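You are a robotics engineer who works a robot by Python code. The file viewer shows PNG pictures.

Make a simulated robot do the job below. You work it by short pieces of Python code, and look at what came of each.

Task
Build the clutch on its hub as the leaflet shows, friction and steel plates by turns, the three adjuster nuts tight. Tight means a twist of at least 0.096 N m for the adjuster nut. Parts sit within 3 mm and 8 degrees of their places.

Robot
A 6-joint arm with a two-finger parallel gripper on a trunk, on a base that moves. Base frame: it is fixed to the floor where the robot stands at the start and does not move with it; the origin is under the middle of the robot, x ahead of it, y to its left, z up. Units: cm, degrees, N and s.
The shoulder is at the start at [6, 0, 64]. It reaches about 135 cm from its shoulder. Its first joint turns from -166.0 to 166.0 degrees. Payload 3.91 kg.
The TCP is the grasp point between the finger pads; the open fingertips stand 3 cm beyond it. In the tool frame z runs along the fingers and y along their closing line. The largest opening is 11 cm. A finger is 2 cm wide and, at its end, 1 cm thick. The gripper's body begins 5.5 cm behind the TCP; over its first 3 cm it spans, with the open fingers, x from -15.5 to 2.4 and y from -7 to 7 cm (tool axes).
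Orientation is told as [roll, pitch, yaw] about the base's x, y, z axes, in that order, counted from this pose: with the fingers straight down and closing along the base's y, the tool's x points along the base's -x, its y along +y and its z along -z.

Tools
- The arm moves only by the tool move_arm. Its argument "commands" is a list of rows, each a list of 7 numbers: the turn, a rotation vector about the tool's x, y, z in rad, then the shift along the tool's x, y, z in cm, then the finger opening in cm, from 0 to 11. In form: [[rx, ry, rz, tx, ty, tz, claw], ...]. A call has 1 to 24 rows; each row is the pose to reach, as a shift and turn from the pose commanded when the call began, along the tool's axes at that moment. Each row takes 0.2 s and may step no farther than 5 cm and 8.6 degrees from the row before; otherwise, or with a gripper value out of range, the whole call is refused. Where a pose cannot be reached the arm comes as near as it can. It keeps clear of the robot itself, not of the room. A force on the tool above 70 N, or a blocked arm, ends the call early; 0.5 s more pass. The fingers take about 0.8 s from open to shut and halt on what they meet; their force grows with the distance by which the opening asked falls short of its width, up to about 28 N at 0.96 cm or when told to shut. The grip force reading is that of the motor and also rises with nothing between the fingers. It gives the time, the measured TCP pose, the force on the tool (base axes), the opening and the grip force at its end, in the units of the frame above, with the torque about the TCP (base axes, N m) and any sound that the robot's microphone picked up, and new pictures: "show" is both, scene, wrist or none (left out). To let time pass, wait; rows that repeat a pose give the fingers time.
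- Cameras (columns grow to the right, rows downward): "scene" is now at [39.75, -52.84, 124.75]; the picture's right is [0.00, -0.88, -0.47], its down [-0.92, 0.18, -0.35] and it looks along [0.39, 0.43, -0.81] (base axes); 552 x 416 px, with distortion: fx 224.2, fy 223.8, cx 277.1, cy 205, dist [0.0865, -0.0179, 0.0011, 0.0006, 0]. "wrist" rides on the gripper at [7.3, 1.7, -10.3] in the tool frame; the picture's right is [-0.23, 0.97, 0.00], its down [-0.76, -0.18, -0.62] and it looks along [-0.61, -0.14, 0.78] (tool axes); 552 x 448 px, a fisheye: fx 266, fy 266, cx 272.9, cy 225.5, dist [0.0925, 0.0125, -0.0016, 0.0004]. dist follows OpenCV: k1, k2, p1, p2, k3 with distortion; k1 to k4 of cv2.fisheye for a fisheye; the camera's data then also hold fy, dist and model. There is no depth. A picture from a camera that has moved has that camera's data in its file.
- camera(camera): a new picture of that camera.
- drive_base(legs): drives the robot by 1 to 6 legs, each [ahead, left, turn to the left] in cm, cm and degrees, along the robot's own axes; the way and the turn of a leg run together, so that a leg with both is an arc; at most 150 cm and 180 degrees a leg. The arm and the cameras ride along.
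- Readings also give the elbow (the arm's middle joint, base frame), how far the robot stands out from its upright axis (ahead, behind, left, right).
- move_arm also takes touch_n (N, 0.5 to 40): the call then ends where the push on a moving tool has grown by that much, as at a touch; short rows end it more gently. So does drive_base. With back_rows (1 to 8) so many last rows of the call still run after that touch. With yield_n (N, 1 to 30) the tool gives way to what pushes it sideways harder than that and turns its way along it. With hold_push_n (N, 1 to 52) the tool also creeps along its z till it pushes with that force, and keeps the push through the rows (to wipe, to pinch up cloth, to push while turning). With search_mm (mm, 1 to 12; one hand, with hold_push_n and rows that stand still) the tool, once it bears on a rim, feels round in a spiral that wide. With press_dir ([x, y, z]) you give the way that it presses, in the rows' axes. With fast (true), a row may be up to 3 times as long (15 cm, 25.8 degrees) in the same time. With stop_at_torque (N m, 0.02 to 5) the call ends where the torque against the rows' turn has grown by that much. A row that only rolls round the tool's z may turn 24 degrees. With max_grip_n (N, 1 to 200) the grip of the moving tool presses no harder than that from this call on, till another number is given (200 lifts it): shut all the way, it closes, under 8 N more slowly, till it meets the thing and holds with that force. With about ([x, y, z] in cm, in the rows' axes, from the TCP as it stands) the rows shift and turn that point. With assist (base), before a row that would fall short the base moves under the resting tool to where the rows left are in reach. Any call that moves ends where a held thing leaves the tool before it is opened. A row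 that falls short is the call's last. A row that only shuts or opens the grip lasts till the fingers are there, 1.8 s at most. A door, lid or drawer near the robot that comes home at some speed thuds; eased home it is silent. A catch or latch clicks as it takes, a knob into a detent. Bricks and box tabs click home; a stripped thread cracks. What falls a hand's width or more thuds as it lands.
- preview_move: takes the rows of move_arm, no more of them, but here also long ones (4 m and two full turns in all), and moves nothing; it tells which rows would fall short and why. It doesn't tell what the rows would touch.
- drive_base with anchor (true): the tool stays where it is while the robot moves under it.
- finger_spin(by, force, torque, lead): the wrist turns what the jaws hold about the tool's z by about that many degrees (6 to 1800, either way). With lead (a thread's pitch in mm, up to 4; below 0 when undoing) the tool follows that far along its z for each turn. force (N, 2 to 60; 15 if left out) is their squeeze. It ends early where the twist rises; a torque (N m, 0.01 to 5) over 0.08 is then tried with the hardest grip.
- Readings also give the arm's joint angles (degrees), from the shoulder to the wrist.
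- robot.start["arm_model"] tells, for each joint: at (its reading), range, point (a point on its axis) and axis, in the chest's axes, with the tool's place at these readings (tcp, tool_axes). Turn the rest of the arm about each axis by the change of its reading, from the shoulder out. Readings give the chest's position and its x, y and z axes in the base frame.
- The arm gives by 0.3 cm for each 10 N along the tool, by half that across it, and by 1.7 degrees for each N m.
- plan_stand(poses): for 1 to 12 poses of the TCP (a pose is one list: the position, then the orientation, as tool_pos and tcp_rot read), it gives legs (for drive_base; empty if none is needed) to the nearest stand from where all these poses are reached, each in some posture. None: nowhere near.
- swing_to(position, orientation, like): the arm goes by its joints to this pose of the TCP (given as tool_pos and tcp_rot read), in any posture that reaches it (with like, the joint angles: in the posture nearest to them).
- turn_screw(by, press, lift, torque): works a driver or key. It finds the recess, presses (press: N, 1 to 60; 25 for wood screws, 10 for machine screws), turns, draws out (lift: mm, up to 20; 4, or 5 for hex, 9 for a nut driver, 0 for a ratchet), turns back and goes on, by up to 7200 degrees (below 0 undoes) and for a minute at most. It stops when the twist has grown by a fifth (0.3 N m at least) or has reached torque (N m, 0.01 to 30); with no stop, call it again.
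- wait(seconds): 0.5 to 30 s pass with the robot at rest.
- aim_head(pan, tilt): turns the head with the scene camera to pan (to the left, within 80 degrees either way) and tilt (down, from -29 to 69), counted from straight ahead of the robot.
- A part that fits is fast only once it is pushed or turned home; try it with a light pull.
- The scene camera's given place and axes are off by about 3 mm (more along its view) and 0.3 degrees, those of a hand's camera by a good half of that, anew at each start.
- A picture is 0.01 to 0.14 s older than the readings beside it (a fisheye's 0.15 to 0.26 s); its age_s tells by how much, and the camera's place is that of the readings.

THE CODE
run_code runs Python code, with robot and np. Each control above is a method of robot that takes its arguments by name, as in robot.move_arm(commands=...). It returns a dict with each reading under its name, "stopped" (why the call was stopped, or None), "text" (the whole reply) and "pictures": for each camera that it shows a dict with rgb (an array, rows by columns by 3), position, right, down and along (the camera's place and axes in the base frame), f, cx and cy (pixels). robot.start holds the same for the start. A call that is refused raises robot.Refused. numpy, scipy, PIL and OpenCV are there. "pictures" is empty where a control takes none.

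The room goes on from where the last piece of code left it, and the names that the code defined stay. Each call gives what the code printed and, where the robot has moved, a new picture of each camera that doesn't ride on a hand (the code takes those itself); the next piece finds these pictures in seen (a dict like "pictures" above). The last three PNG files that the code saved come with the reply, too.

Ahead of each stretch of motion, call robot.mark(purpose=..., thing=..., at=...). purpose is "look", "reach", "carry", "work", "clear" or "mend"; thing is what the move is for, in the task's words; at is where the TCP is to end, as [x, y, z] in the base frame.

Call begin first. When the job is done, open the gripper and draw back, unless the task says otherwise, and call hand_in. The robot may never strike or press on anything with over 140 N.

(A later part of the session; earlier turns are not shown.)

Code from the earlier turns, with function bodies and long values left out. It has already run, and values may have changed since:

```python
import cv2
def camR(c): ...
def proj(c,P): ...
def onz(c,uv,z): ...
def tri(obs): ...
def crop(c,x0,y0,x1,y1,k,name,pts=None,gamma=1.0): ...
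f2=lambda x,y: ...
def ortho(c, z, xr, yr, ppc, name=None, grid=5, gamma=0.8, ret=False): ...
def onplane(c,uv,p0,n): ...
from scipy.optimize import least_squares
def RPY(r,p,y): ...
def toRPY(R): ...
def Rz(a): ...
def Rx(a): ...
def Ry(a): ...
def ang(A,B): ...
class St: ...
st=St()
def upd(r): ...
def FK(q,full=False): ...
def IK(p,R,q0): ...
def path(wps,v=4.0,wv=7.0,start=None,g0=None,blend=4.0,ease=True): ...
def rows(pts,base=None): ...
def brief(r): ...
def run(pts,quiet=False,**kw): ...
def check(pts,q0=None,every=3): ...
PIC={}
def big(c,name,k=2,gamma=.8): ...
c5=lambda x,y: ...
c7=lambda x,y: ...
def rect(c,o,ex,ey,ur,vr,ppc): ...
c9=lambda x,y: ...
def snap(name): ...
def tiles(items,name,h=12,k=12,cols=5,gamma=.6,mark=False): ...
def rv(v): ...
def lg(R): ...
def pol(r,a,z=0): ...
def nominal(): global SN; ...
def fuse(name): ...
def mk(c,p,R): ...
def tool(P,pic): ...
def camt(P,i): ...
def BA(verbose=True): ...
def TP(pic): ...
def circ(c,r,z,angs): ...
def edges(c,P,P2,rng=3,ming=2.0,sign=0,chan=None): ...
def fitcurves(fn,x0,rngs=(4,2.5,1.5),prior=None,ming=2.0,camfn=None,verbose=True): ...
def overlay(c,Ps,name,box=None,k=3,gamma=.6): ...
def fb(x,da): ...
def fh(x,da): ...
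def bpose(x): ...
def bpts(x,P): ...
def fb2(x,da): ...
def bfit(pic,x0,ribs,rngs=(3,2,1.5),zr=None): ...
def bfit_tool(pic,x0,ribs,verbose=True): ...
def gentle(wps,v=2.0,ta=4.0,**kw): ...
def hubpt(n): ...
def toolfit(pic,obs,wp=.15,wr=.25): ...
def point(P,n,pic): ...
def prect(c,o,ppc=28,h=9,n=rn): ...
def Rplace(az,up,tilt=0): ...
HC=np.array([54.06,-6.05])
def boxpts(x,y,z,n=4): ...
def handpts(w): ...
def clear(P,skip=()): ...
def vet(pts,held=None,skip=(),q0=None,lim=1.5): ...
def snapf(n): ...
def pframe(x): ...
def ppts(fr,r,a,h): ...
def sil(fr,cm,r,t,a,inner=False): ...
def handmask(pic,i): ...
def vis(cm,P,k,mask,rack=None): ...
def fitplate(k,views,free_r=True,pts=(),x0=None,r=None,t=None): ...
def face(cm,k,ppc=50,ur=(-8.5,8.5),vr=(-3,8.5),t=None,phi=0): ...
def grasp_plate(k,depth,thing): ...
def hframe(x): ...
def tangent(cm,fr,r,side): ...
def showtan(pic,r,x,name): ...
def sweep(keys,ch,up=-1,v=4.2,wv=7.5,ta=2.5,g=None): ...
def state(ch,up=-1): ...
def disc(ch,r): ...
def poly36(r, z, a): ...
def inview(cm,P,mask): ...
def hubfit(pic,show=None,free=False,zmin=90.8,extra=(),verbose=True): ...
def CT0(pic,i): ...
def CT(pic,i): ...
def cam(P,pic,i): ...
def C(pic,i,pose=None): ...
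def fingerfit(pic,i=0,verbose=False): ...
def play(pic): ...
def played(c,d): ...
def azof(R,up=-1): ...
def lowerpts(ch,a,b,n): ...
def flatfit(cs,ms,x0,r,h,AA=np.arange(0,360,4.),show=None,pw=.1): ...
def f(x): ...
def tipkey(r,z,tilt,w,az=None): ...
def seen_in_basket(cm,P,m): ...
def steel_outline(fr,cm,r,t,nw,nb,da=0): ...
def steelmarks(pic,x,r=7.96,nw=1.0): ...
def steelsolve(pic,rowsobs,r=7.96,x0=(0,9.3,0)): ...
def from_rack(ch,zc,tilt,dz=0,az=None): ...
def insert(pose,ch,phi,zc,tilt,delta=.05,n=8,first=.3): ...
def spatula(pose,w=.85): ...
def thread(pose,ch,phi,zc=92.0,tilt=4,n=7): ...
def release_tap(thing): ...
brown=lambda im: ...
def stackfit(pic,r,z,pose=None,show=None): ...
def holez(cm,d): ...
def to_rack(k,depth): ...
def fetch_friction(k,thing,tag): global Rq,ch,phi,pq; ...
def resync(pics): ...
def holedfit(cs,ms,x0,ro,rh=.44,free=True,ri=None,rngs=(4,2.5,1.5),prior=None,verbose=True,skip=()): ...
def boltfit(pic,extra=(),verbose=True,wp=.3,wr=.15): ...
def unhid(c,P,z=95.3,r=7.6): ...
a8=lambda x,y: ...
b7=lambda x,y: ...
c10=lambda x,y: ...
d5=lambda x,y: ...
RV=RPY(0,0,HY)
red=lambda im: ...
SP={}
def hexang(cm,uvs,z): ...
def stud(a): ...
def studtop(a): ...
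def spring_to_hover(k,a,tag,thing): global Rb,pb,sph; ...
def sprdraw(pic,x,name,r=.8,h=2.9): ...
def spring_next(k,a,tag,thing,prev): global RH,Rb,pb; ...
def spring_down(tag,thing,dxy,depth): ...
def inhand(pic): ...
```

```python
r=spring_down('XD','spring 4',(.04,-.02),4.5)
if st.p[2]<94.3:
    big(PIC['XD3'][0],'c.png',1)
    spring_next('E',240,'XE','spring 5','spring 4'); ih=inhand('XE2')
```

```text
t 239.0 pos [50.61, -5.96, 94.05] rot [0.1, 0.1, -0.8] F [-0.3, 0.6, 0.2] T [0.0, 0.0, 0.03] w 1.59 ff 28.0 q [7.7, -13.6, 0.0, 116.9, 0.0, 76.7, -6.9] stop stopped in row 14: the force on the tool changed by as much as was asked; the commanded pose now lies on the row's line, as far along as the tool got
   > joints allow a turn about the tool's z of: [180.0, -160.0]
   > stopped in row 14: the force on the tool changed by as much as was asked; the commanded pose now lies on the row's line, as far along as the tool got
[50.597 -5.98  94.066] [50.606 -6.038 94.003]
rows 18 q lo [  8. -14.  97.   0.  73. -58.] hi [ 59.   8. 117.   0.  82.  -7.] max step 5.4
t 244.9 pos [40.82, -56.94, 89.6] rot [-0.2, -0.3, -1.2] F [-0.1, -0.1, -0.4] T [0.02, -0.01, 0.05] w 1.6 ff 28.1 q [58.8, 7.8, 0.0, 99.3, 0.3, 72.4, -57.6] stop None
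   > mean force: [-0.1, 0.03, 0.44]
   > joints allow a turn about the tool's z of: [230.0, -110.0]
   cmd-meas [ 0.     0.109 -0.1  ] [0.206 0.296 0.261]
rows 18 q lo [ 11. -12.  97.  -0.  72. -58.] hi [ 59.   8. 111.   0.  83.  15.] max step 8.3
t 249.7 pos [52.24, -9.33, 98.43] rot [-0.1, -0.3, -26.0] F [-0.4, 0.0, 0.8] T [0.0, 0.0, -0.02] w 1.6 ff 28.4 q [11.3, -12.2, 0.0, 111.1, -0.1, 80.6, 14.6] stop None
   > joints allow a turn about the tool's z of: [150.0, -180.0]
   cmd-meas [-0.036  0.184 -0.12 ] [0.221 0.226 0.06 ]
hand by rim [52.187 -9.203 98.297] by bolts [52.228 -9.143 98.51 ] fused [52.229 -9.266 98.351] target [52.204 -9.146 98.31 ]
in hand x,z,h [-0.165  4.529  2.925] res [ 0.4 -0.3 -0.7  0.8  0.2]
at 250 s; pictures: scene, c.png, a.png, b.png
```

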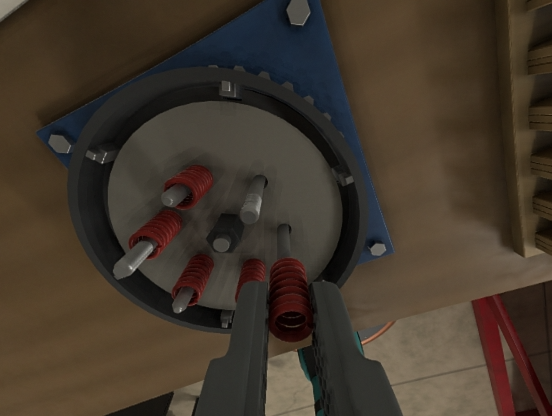

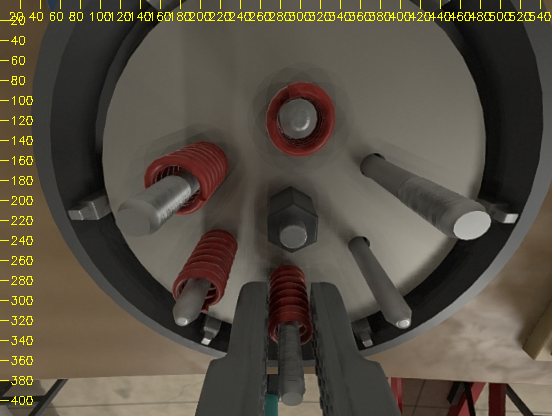

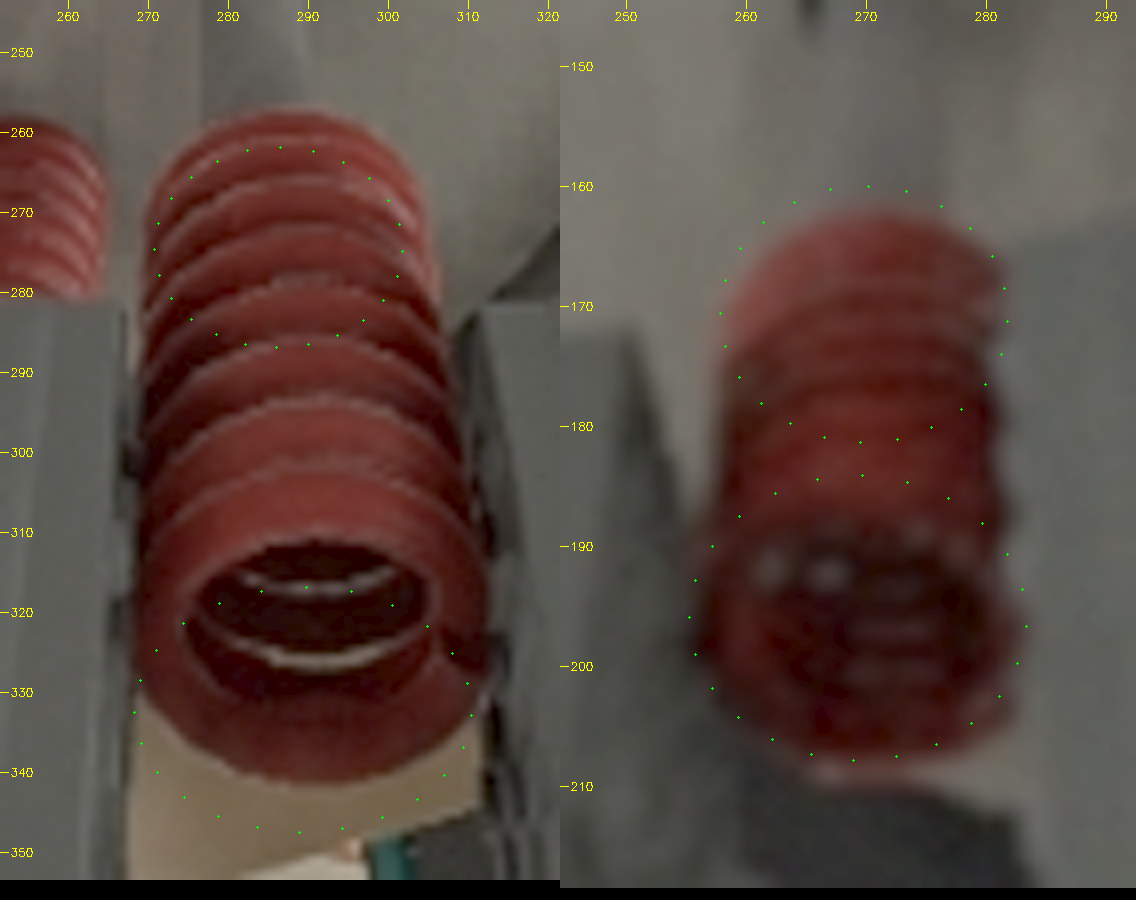

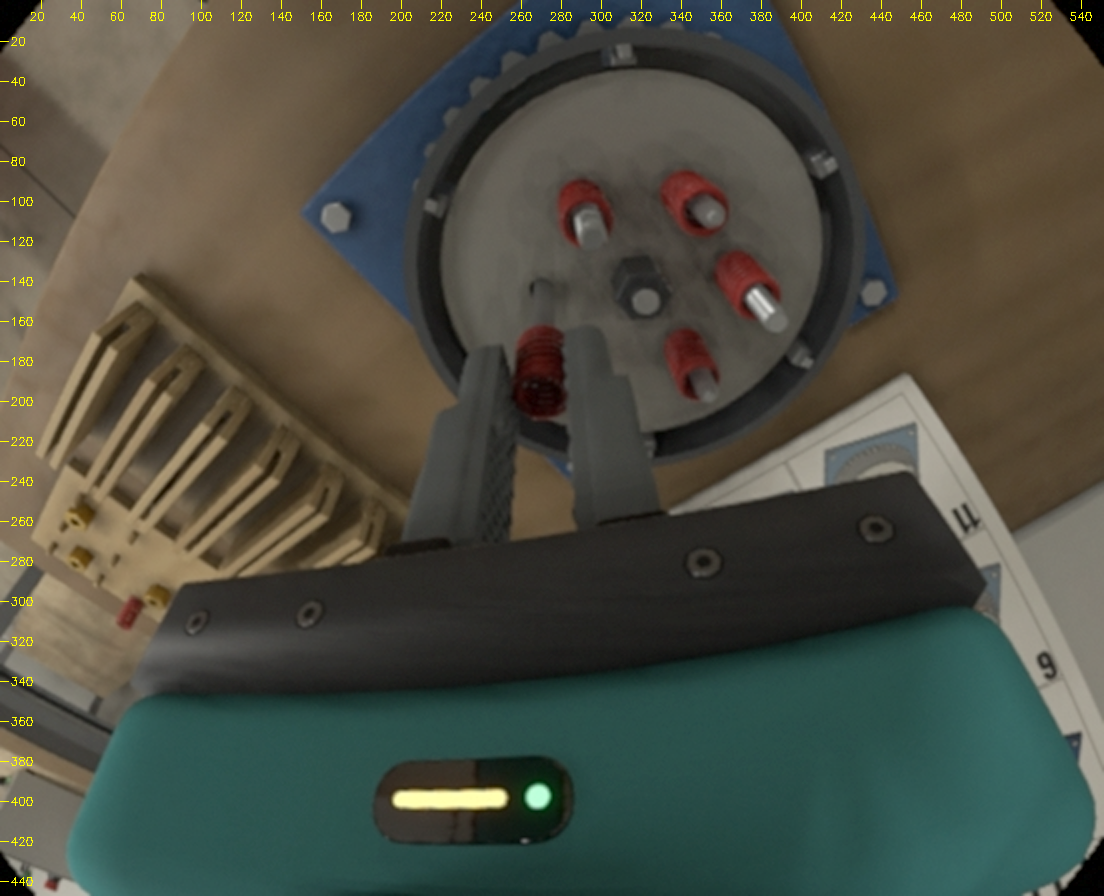

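```python
r=spring_down('XE','spring 5',(-.14,.11),4.53)
if st.p[2]<94.3:
    big(PIC['XE3'][0],'c.png',1)
    spring_next('F',300,'XF','spring 6','spring 5'); ih=inhand('XF2')
```

```text
t 253.0 pos [52.11, -9.0, 94.04] rot [0.0, -0.4, -25.8] F [-0.5, -0.2, 1.2] T [-0.04, 0.01, 0.0] w 1.6 ff 28.2 q [11.0, -11.9, 0.0, 115.4, -0.2, 76.0, 14.9] stop stopped in row 12: the force on the tool changed by as much as was asked; the commanded pose now lies on the row's line, as far along as the tool got
   > joints allow a turn about the tool's z of: [150.0, -180.0]
   > stopped in row 12: the force on the tool changed by as much as was asked; the commanded pose now lies on the row's line, as far along as the tool got
[52.071 -9.033 94.051] [52.066 -9.073 93.941]
rows 17 q lo [ 11. -12.  90.  -0.  74. -51.] hi [ 52.  14. 115.   0.  81.  15.] max step 11.5
t 257.9 pos [50.78, -56.92, 89.51] rot [-0.1, 0.1, -0.9] F [-0.8, -0.4, 0.4] T [-0.01, -0.01, 0.02] w 1.49 ff 28.2 q [51.8, 13.3, 0.0, 92.4, -0.1, 74.1, -50.8] stop None
   > mean force: [-0.13, 0.22, 0.55]
   > joints allow a turn about the tool's z of: [220.0, -120.0]
   cmd-meas [ 0.261  0.151 -0.01 ] [ 0.098 -0.102 -0.04 ]
rows 17 q lo [ 10.  -9.  90.  -0.  74. -51.] hi [ 52.  14. 107.   0.  83. -34.] max step 4.7
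t 261.7 pos [55.85, -9.33, 99.23] rot [-0.1, 0.4, 23.6] F [0.1, 0.7, 0.0] T [-0.01, 0.0, -0.04] w 1.48 ff 28.3 q [10.6, -8.7, 0.0, 107.1, -0.2, 81.7, -34.3] stop None
   > joints allow a turn about the tool's z of: [200.0, -130.0]
   cmd-meas [-0.037  0.124 -0.02 ] [ 0.253 -0.325  0.46 ]
hand by rim [55.698 -9.431 99.224] by bolts [55.979 -9.371 99.32 ] fused [55.792 -9.304 99.238] target [55.813 -9.206 99.21 ]
in hand x,z,h [-0.437  4.42   2.806] res [-0.3  0.3  0.5 -0.6 -0.1]
at 262 s; pictures: scene, c.png, a.png, b.png
```

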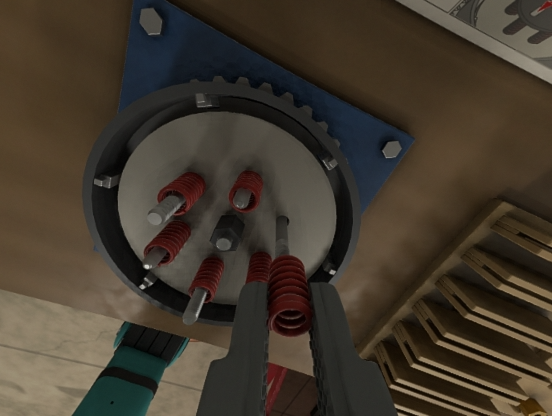

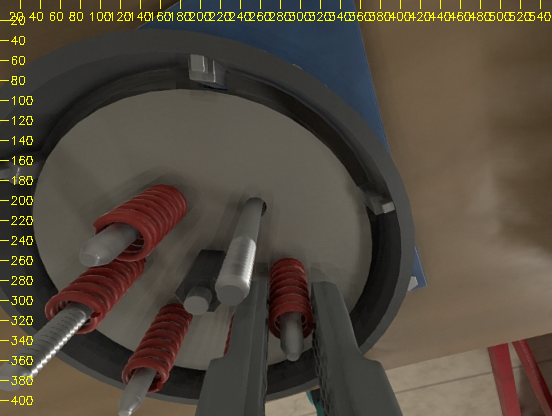

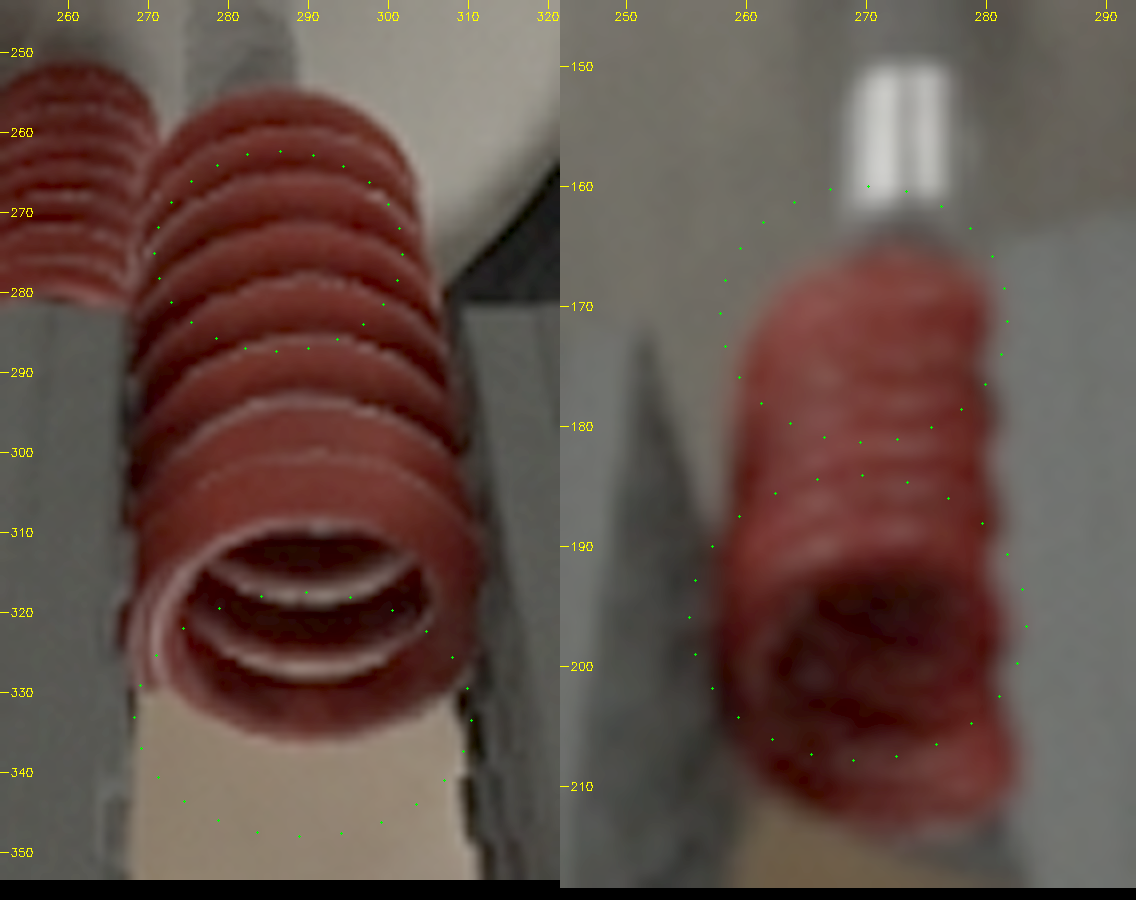

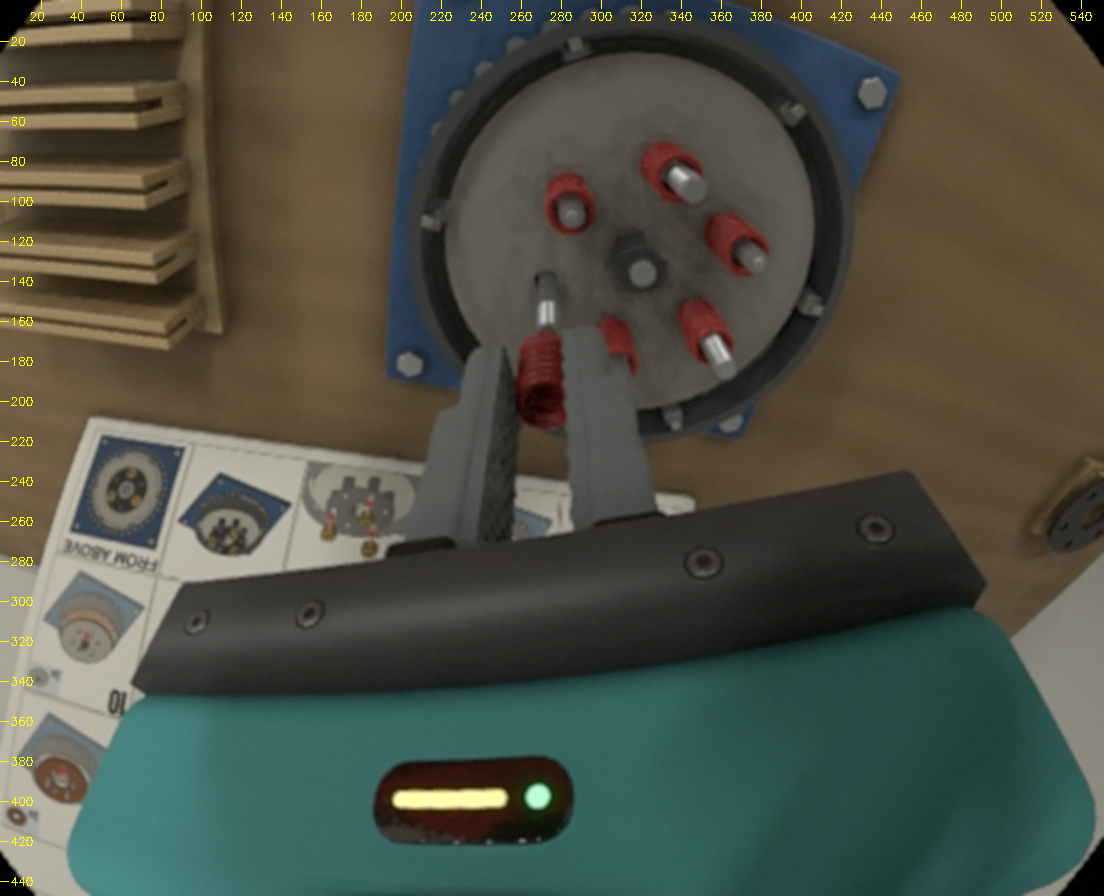

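```python
r=spring_down('XF','spring 6',(-.39,.0),4.42); big(PIC['XF3'][1],'b.png',2)
```

```text
t 265.4 pos [55.29, -9.44, 94.04] rot [-0.1, 0.2, 23.8] F [0.9, 0.0, 1.4] T [0.03, 0.01, -0.02] w 1.48 ff 27.8 q [10.8, -8.5, 0.0, 112.4, -0.2, 76.1, -34.5] stop stopped in row 15: the force on the tool changed by as much as was asked; the commanded pose now lies on the row's line, as far along as the tool got
   > joints allow a turn about the tool's z of: [200.0, -130.0]
   > stopped in row 15: the force on the tool changed by as much as was asked; the commanded pose now lies on the row's line, as far along as the tool got
[55.306 -9.428 94.011] [55.288 -9.451 93.935]
at 265 s; pictures: scene, a.png, b.png
```

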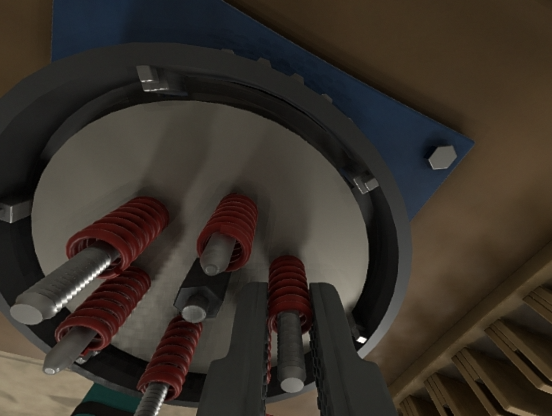

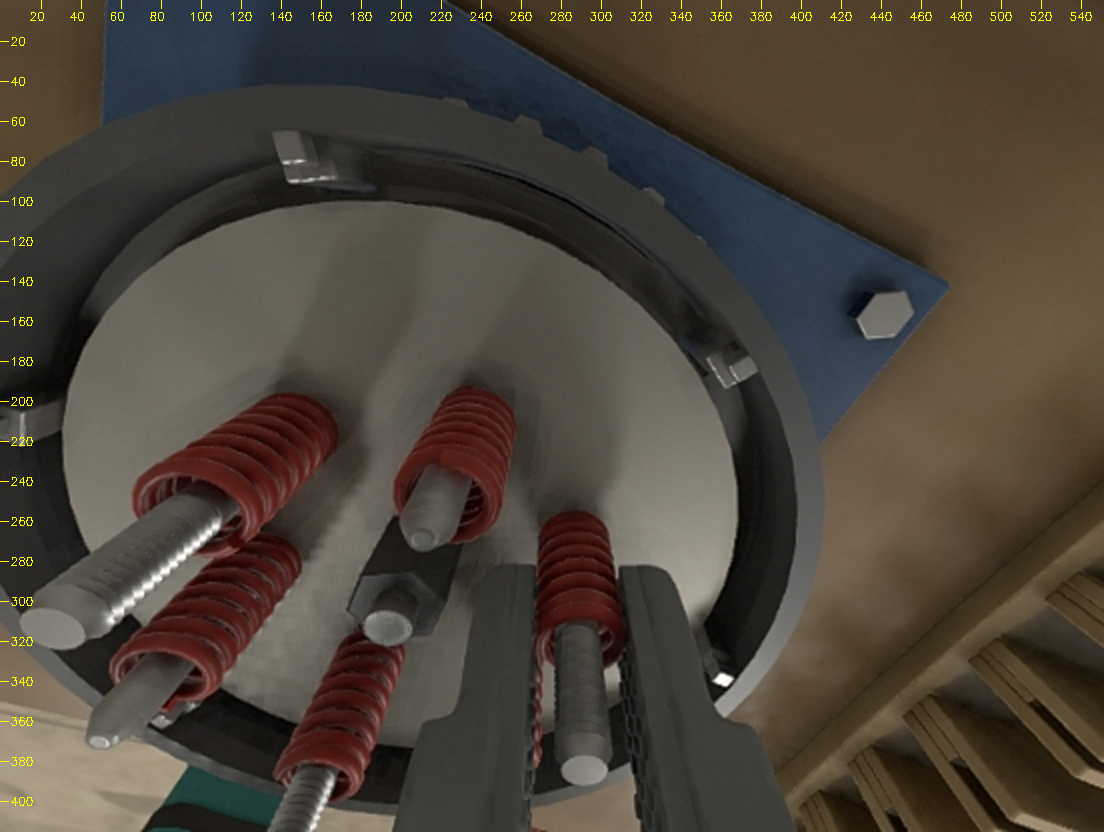

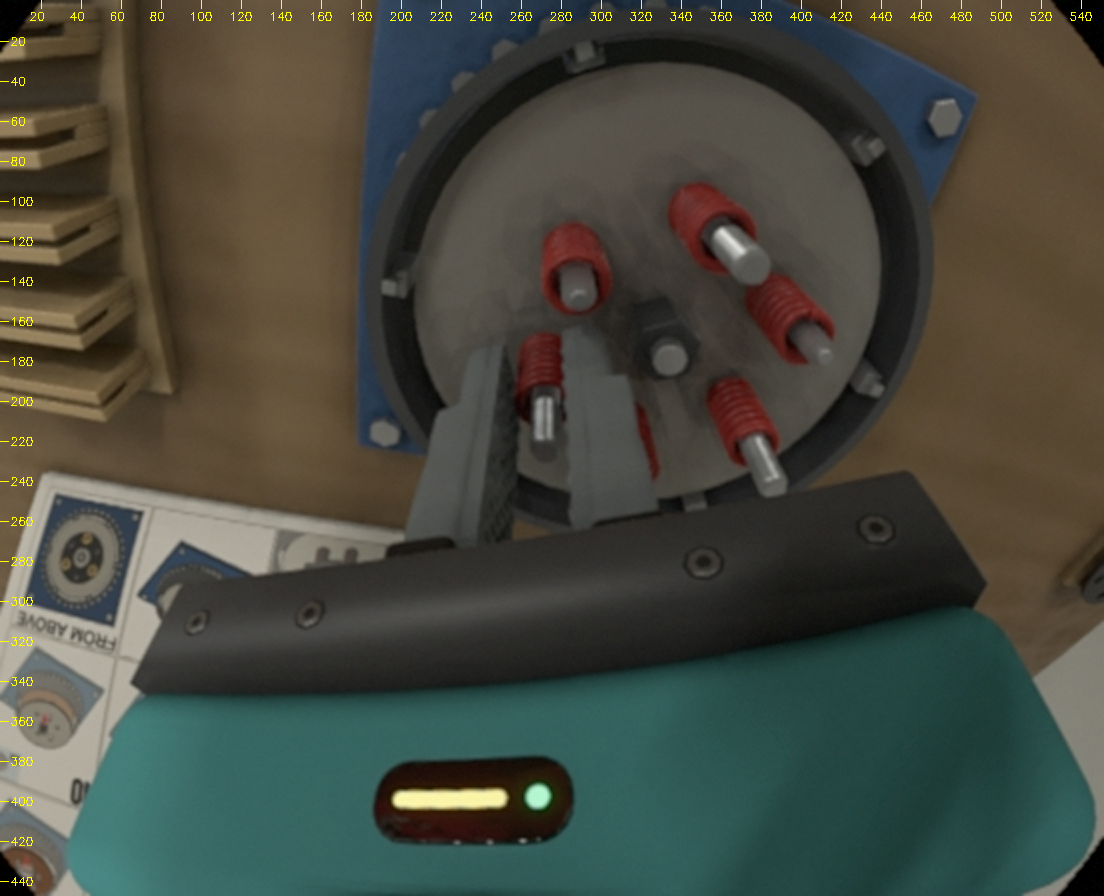

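```python
rc=np.array([64.84,40.69,86.2])
items=[]
for k in PIC:
    for i in(0,1):
        try:
            c=C(k,i); uv=proj(c,rc)[0]; d=np.linalg.norm(c['position']-rc); dz=(rc-c['position'])@camR(c)[:,2]
            if dz>0 and 15<uv[0]<537 and 15<uv[1]<400: items.append((d,k,i,uv))
        except Exception as e: pass
items.sort(key=lambda t:t[0]); print([(round(d),k,i,uv.round()) for d,k,i,uv in items[:14]])
tiles([(C(k,i),uv) for d,k,i,uv in items[:6]],'a.png',h=38,k=5,cols=3)
```

```text
[(27, 'B2', 1, array([494., 109.])), (28, 'B0', 1, array([506.,  86.])), (49, 'XA2', 0, array([ 70., 182.])), (49, 'B9', 0, array([295., 211.])), (49, 'W2', 0, array([491., 250.])), (52, 'XC3', 1, array([532., 294.])), (54, 'XC2', 1, array([517., 273.])), (59, 'L0', 0, array([111., 344.])), (85, 'U1', 1, array([322., 383.])), (86, 'S1', 1, array([310., 384.])), (86, 'Q1', 1, array([298., 384.])), (86, 'Q0', 1, array([298., 385.])), (87, 'R1', 1, array([275., 391.])), (88, 'T1', 1, array([264., 393.]))]
at 265 s; pictures: a.png
```

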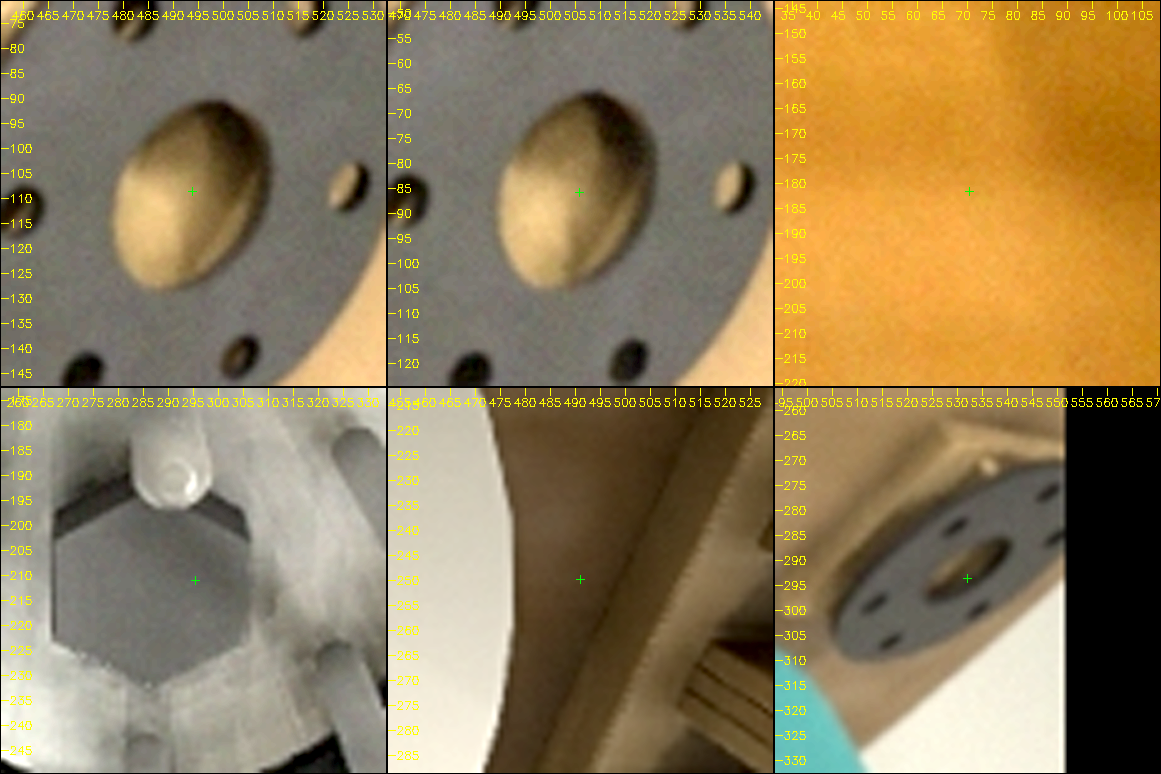

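```python
pk=[('B2',1),('B0',1),('XC2',1),('XC3',1),('L0',0)]
cs=[C(k,i) for k,i in pk]; ms=[handmask(k,i) if k!='L0' else np.zeros((416,552),np.uint8) for k,i in pk]
x,fn=holedfit(cs,ms,np.r_[64.84,40.69,86.2,0,0,-.85],5.2,.44,True,1.6,prior=lambda x:x[3:5]/.2)
print(x)
F=fn(x,0)
overlay(cs[0],[a[1] for a in F if a[0] is cs[0]],'a.png',(420,20,552,200),6,.7)
overlay(cs[2],[a[1] for a in F if a[0] is cs[2]],'b.png',(472,230,552,310),10,.7)
crop(cs[4],80,315,145,375,14,'c.png',gamma=.7)
```

```text
n/mad [(76, 90, 0.48), (18, 18, 0.34), (18, 18, 0.49), (14, 18, 0.48), (13, 18, 0.55), (18, 18, 0.61), (18, 18, 0.55), (41, 45, 0.52), (72, 90, 0.3), (18, 18, 0.39), (18, 18, 0.31), (16, 18, 0.24), (16, 18, 0.22), (18, 18, 0.24), (17, 18, 0.3), (43, 45, 0.29), (57, 65, 0.16), (10, 10, 0.17), (16, 18, 0.11), (18, 18, 0.09), (18, 18, 0.13), (18, 18, 0.29), (12, 12, 0.22), (42, 45, 0.16), (34, 44, 1.11), (17, 18, 0.76), (13, 18, 0.32), (0, 14, None), (7, 18, 1.12), (18, 18, 1.02), (18, 18, 0.9), (45, 45, 1.04), (78, 90, 0.1), (18, 18, 0.09), (18, 18, 0.31), (14, 18, 0.17), (18, 18, 0.2), (18, 18, 0.18), (15, 18, 0.19), (41, 45, 0.11)]
[64.847 40.851 86.12  -0.03  -0.018 -0.8    4.805  0.443  1.673]
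at 265 s; pictures: a.png, b.png, c.png
```

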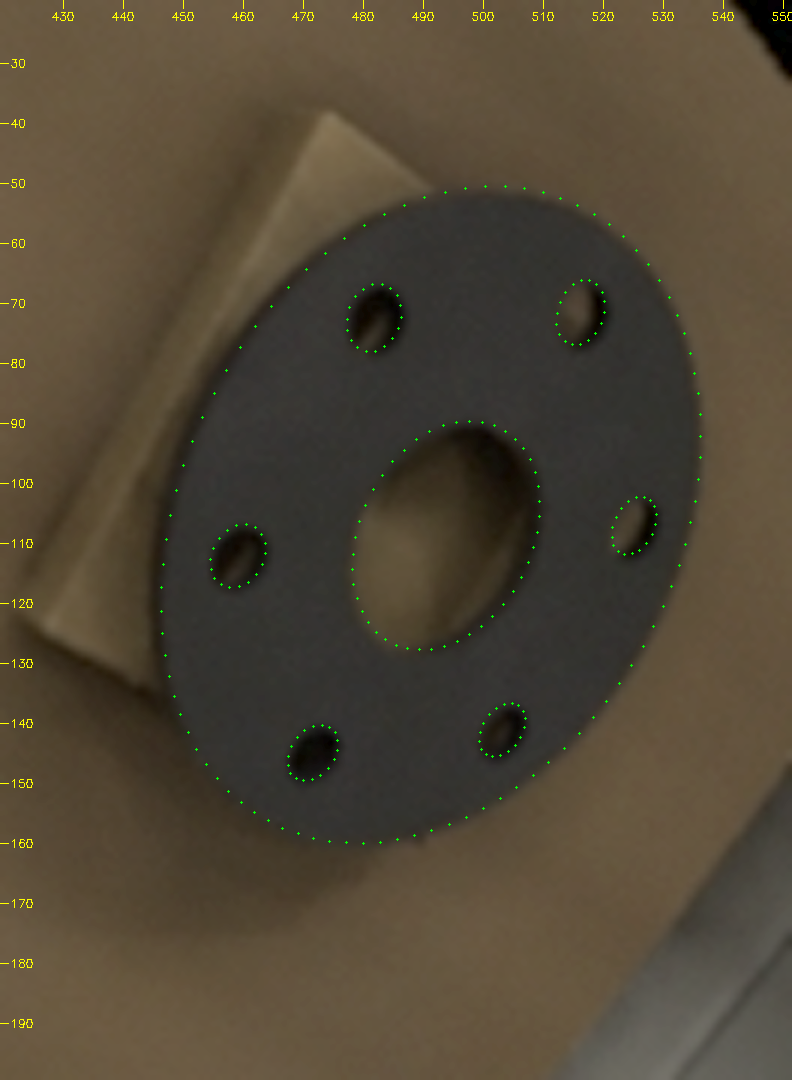

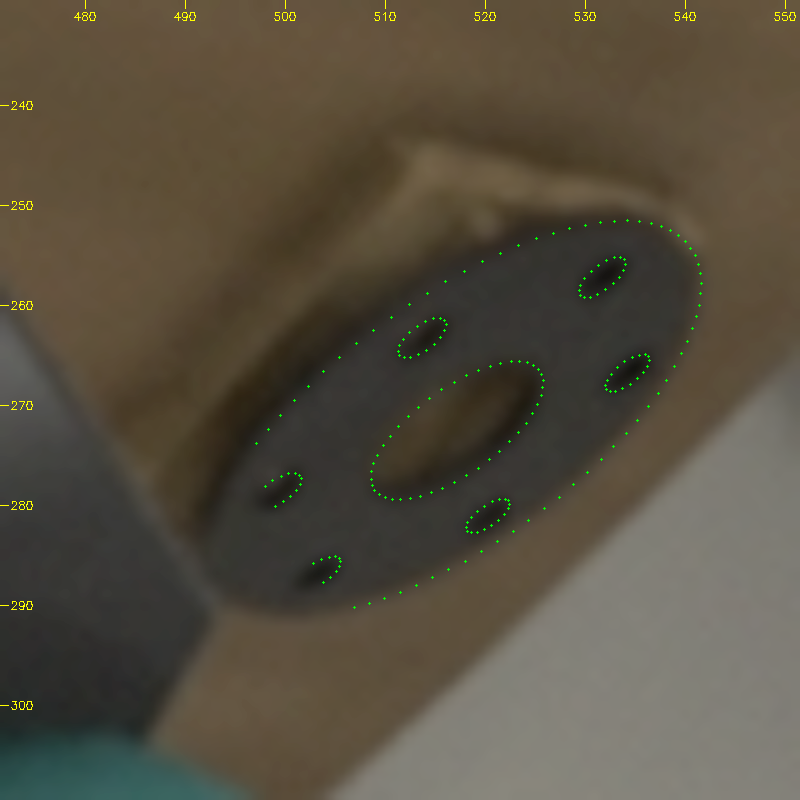

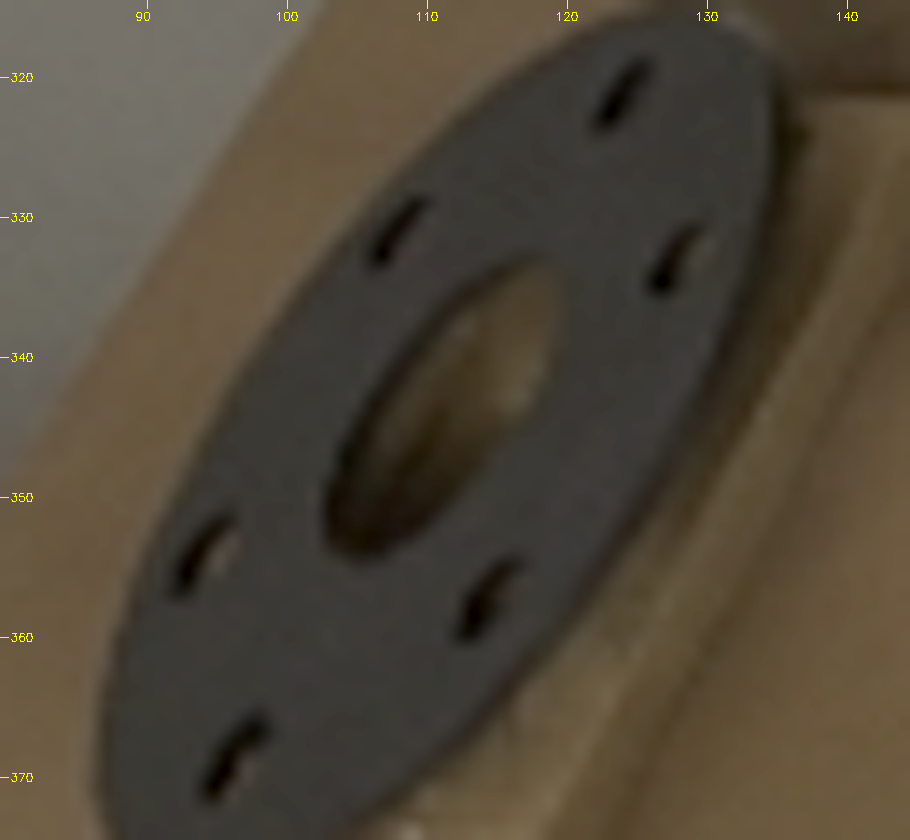

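```python
RET=x.copy()
print(onz(cs[0],[(474,38),(427,124)],85.0))
p,Rc=st.cmd
robot.mark(purpose='clear',thing='spring 6',at=[p[0],p[1],98.6])
run([(p,Rc,2.1)],quiet=True)
hv=np.r_[RET[:2],91.5]
robot.mark(purpose='reach',thing='retainer',at=[RET[0],RET[1],88.4])
pts=path([((p[0],p[1],98.8),Rc,2.1,3.0),((59,14,98.8),RV,7),((hv[0],hv[1]-2,95),RV,11),(hv,RV,11,2)],v=4.5,blend=1.2)
vet(pts,lim=.5)
r=run(pts+[pts[-1]]); snapf('Y0'); big(PIC['Y0'][0],'a.png',2); big(PIC['Y0'][1],'b.png',2)
```

```text
[[60.85  36.384 85.   ]
 [68.741 36.248 85.   ]]
rows 17 q lo [-35.  -9.  90.  -0.  76. -35.] hi [ 11.  12. 112.   0.  81.  36.] max step 9.6
t 270.4 pos [64.89, 40.97, 91.43] rot [0.0, 0.1, -0.9] F [0.1, 0.0, 0.3] T [0.03, 0.0, 0.01] w 11.02 ff 0.1 q [-34.9, 12.3, 0.0, 91.7, 0.1, 75.8, 35.9] stop None
   > joints allow a turn about the tool's z of: [130.0, -200.0]
   cmd-meas [-0.043 -0.119  0.07 ] [-0.002 -0.1   -0.04 ]
at 270 s; pictures: scene, a.png, b.png
```

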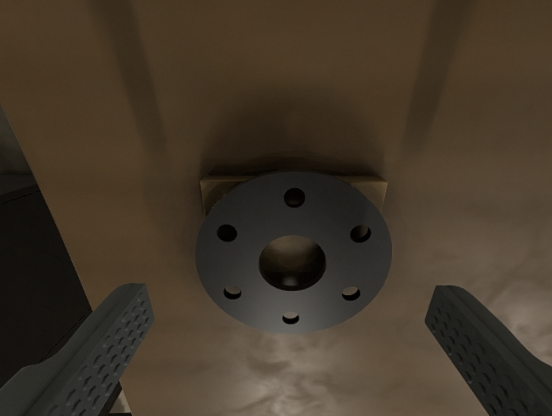

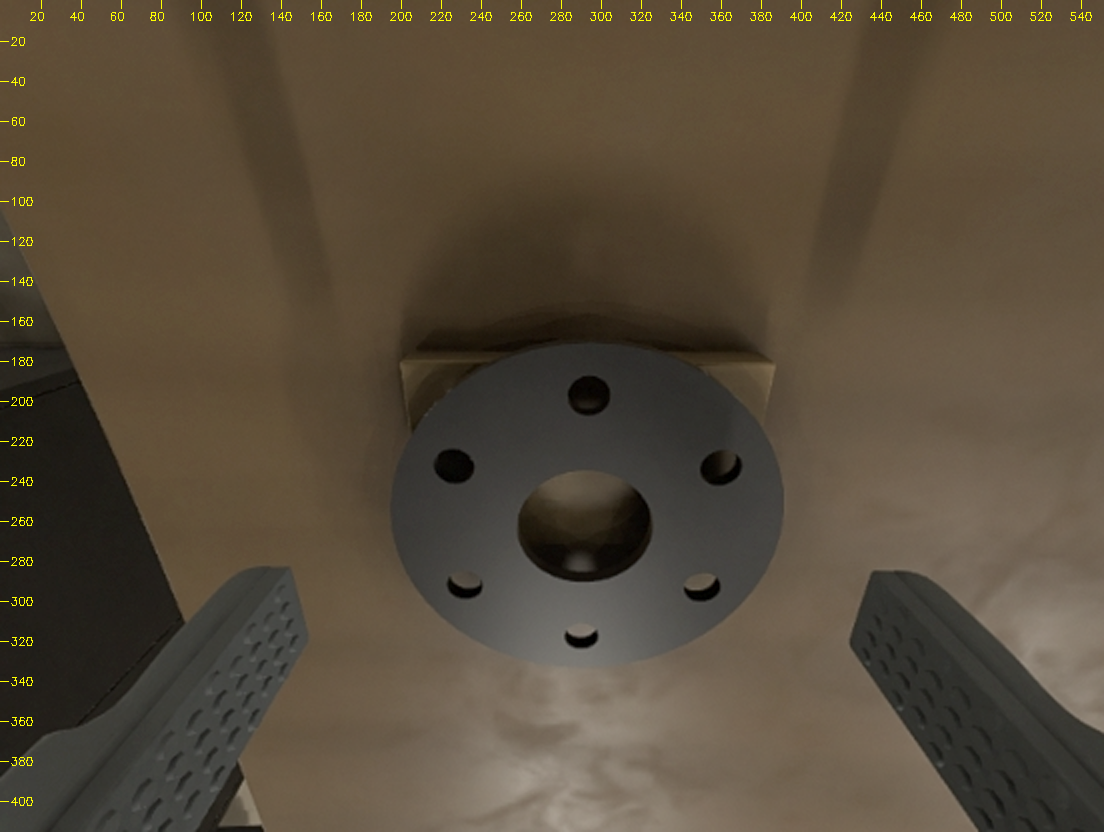

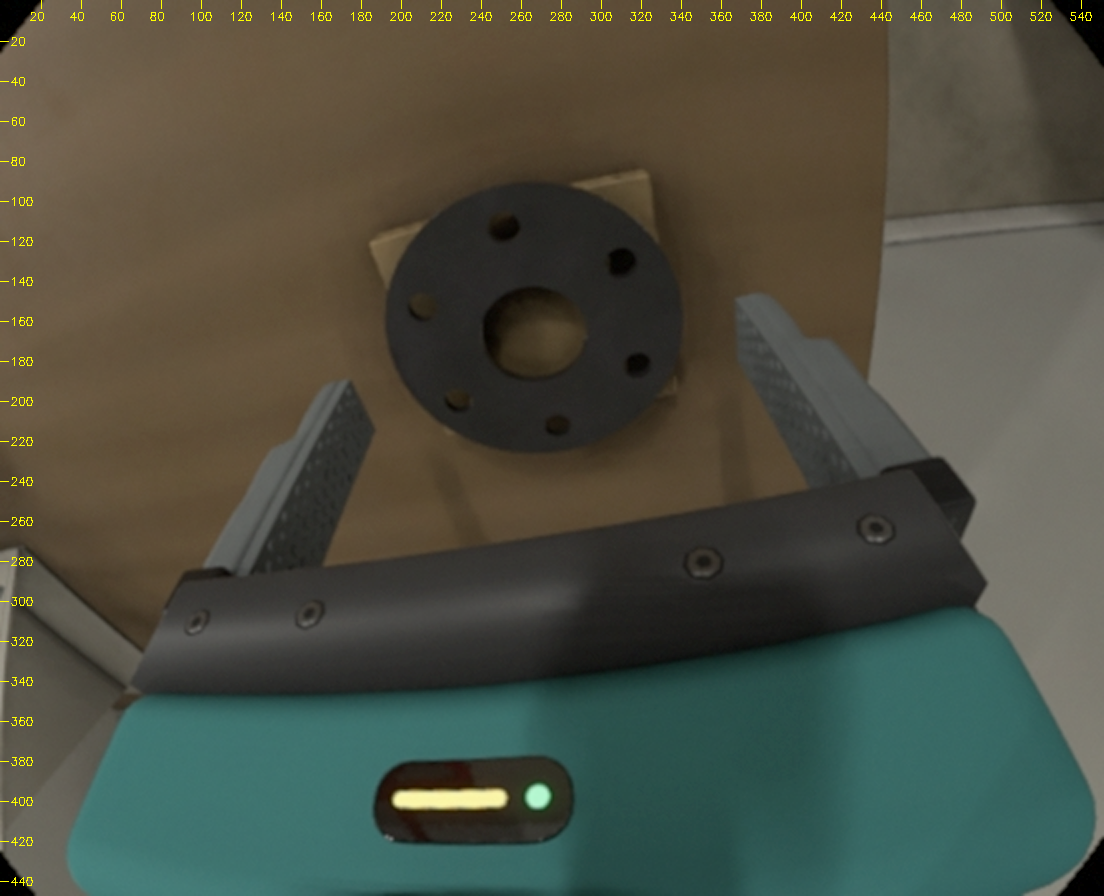

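```python
pb,Rb=fuse('Y0'); cs=[C('Y0',i,(pb,Rb)) for i in(0,1)]; ms=[handmask('Y0',i) for i in(0,1)]
x,fn=holedfit(cs,ms,np.r_[64.85,40.65,86.15,0,0,-.85],4.8,.44,True,1.67,rngs=(6,4,2.5,1.5))
print(x,pb,toRPY(Rb)); F=fn(x,0)
overlay(cs[0],[a[1] for a in F if a[0] is cs[0]],'a.png',(185,155,405,345),5,.6)
print(tri([(cs[0],(200.5,180)),(cs[1],(339,195))]),tri([(cs[0],(387,181)),(cs[1],(223,218))]))
RET=x.copy()
```

```text
n/mad [(89, 90, 0.14), (18, 18, 0.27), (18, 18, 0.31), (16, 18, 0.29), (18, 18, 0.18), (17, 18, 0.09), (18, 18, 0.18), (45, 45, 0.12), (85, 90, 0.42), (18, 18, 0.19), (17, 18, 0.14), (14, 18, 0.31), (16, 18, 0.57), (11, 18, 0.28), (13, 18, 0.18), (35, 45, 0.35)]
[64.877 40.707 86.258 -0.057  0.088 -0.915  4.786  0.461  1.685] [64.824 40.991 91.42 ] [ 0.074  0.119 -0.882]
(array([68.912, 45.176, 84.921]), [array([-1.7, -0.2]), array([-1. , -0.1])]) (array([68.781, 36.185, 85.062]), [array([0.4, 0. ]), array([ 0.2, -0.1])])
at 270 s; pictures: a.png
```

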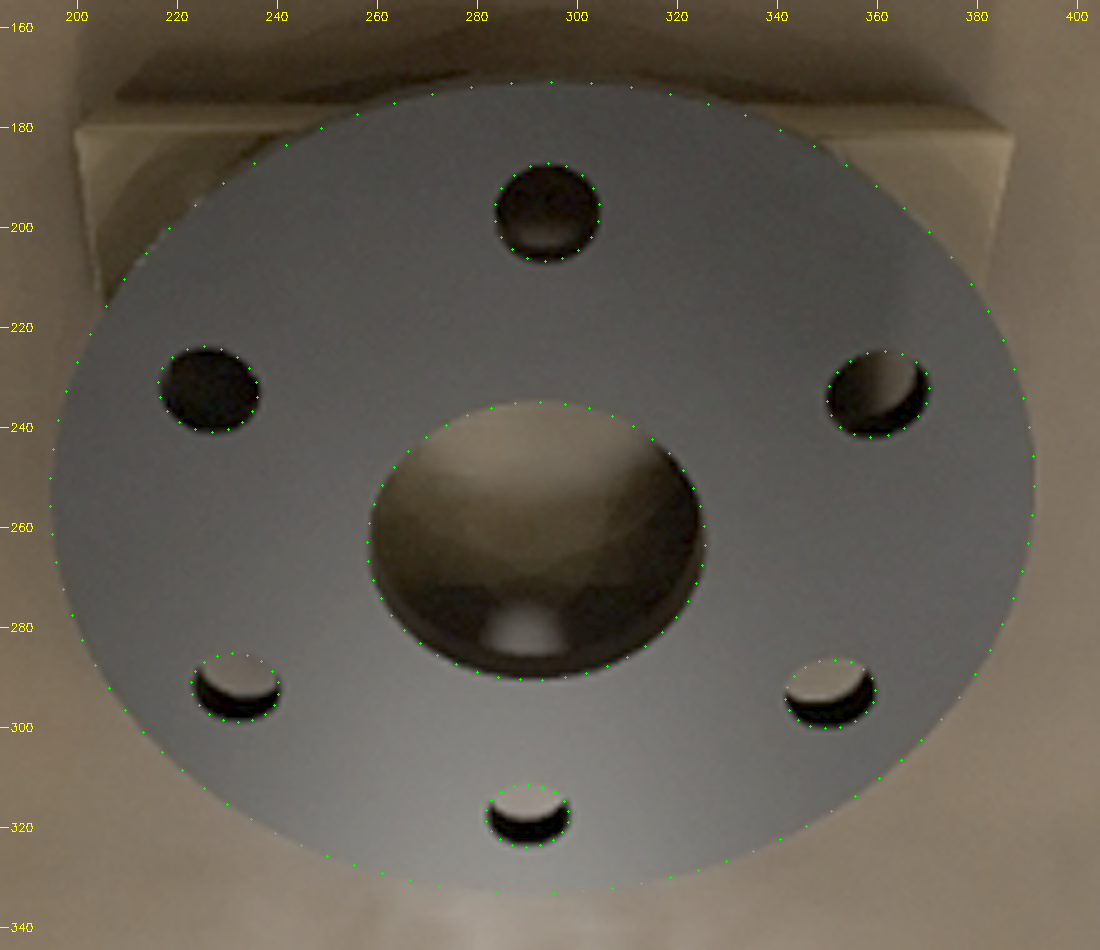

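```python
gp=np.r_[st.cmd[0][:2]+[.04,-.22],88.0]
robot.mark(purpose='reach',thing='retainer',at=gp.tolist())
r=run(path([((gp[0],gp[1],90.3),RV,11,1.5),(gp,RV,10.6,1.5)],blend=.4),quiet=True)
r=run([(gp,RV,0)]); snapf('Y1'); big(PIC['Y1'][0],'a.png',2)
def retfit(pic,x0,pose=None,verbose=True,skip=()):
    pb,Rb=pose or fuse(pic); cs=[C(pic,i,(pb,Rb)) for i in(0,1)]; ms=[handmask(pic,i) for i in(0,1)]
    x,fn=holedfit(cs,ms,x0,4.786,.46,False,1.685,rngs=(6,4,2.5,1.5),verbose=verbose,skip=skip); F=fn(x,0)
    return x,cs,F
x,cs,F=retfit('Y1',RET[:6]); pb,Rb=fuse('Y1'); print(x,pb,toRPY(Rb)); print('in hand',Rb.T@(x[:3]-pb))
```

```text
t 272.9 pos [64.99, 40.56, 88.01] rot [-0.1, 0.2, -0.9] F [-1.1, -1.1, 1.8] T [0.02, -0.09, -0.01] w 9.34 ff 28.3 q [-34.6, 12.8, 0.0, 94.5, 0.0, 72.7, 35.6] stop None
   > mean force: [-0.25, 0.21, 0.99]
   > joints allow a turn about the tool's z of: [130.0, -200.0]
   cmd-meas [-0.103  0.071 -0.01 ] [ 0.097 -0.202 -0.04 ]
n/mad [(65, 67, 0.13), (18, 18, 0.41), (18, 18, 0.33), (18, 18, 0.34), (16, 18, 0.16), (16, 18, 0.21), (18, 18, 0.26), (44, 45, 0.16), (61, 64, 0.57), (18, 18, 0.41), (17, 18, 0.17), (16, 18, 0.34), (12, 18, 0.78), (13, 18, 0.56), (17, 18, 0.61), (34, 45, 0.44)]
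[64.856 40.614 86.152 -0.083  0.076 -0.878] [64.97  40.632 88.059] [-0.118  0.141 -0.895]
in hand [ 0.109 -0.016  1.907]
at 273 s; pictures: scene, a.png
```

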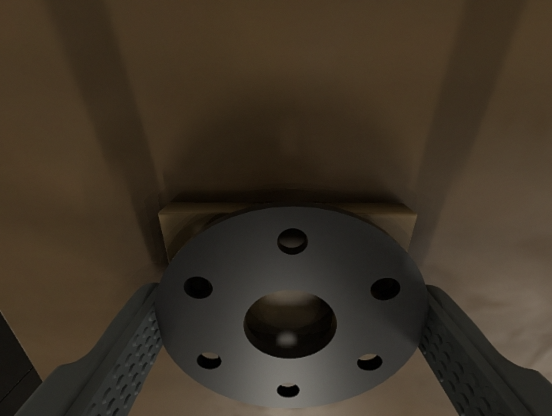

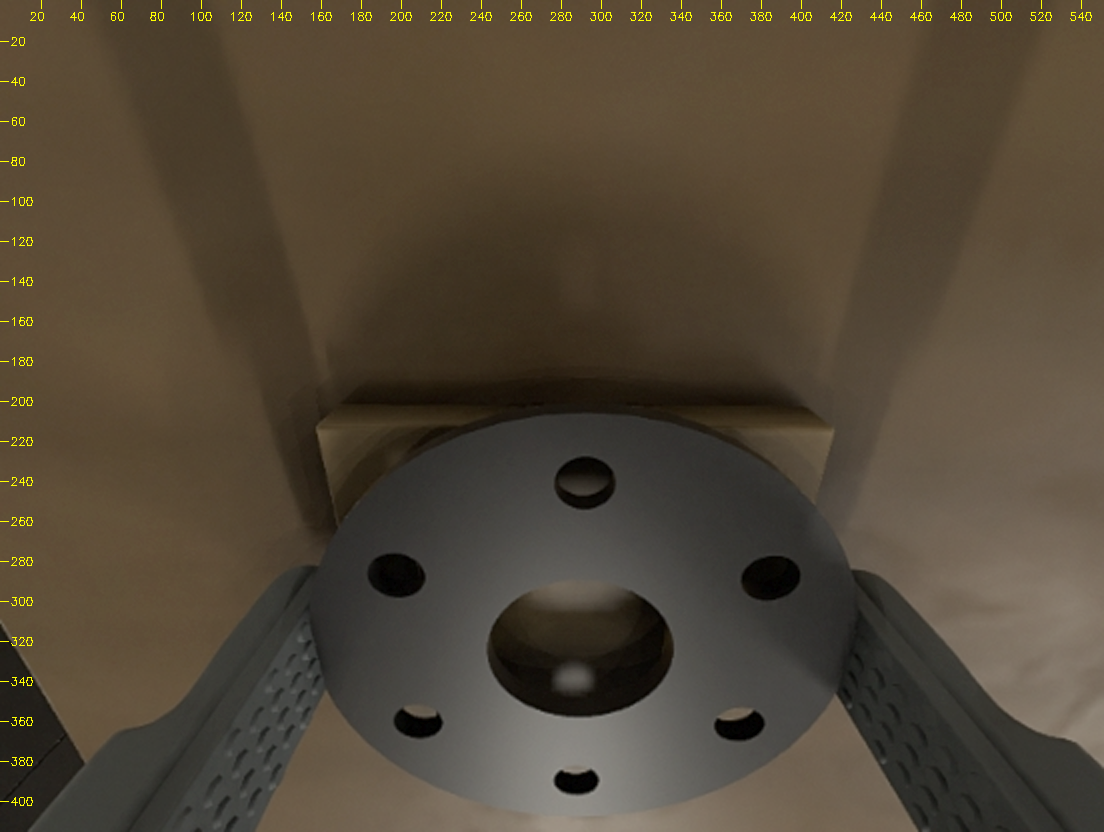

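```python
IH=Rb.T@(x[:3]-pb); p=st.cmd[0]
tg=np.r_[HC+[.1,0],97.1]
robot.mark(purpose='carry',thing='retainer',at=[tg[0],tg[1],94.6])
pts=gentle([((p[0],p[1],93.5),RV,0),((60,20,99.3),RV,0),((tg[0],tg[1],100),RV,0),(tg,RV,0)],v=3.5,ta=4.0,blend=3)
vet(pts,np.vstack([circ((0,0),r_,2.3,np.arange(0,360,15.)) for r_ in(2,3.6,4.8)]),lim=.8)
r=run(pts+[pts[-1]]); snapf('Y2'); big(PIC['Y2'][0],'a.png',2); big(PIC['Y2'][1],'b.png',2)
```

```text
20 [54.2 -6.  97.1] ['held-studs 0.6'] 
rows 21 q lo [-35. -11.  91.   0.  73.  -7.] hi [  8.  13. 111.   0.  82.  36.] max step 3.9
t 278.0 pos [54.26, -5.94, 97.05] rot [-0.1, 0.2, -0.9] F [0.6, 0.4, -2.1] T [0.01, -0.01, 0.01] w 9.34 ff 28.0 q [7.0, -10.5, 0.0, 110.9, -0.1, 79.6, -6.1] stop None
   > joints allow a turn about the tool's z of: [170.0, -160.0]
   cmd-meas [-0.1  -0.11  0.05] [ 0.097 -0.202 -0.04 ]
at 278 s; pictures: scene, a.png, b.png
```

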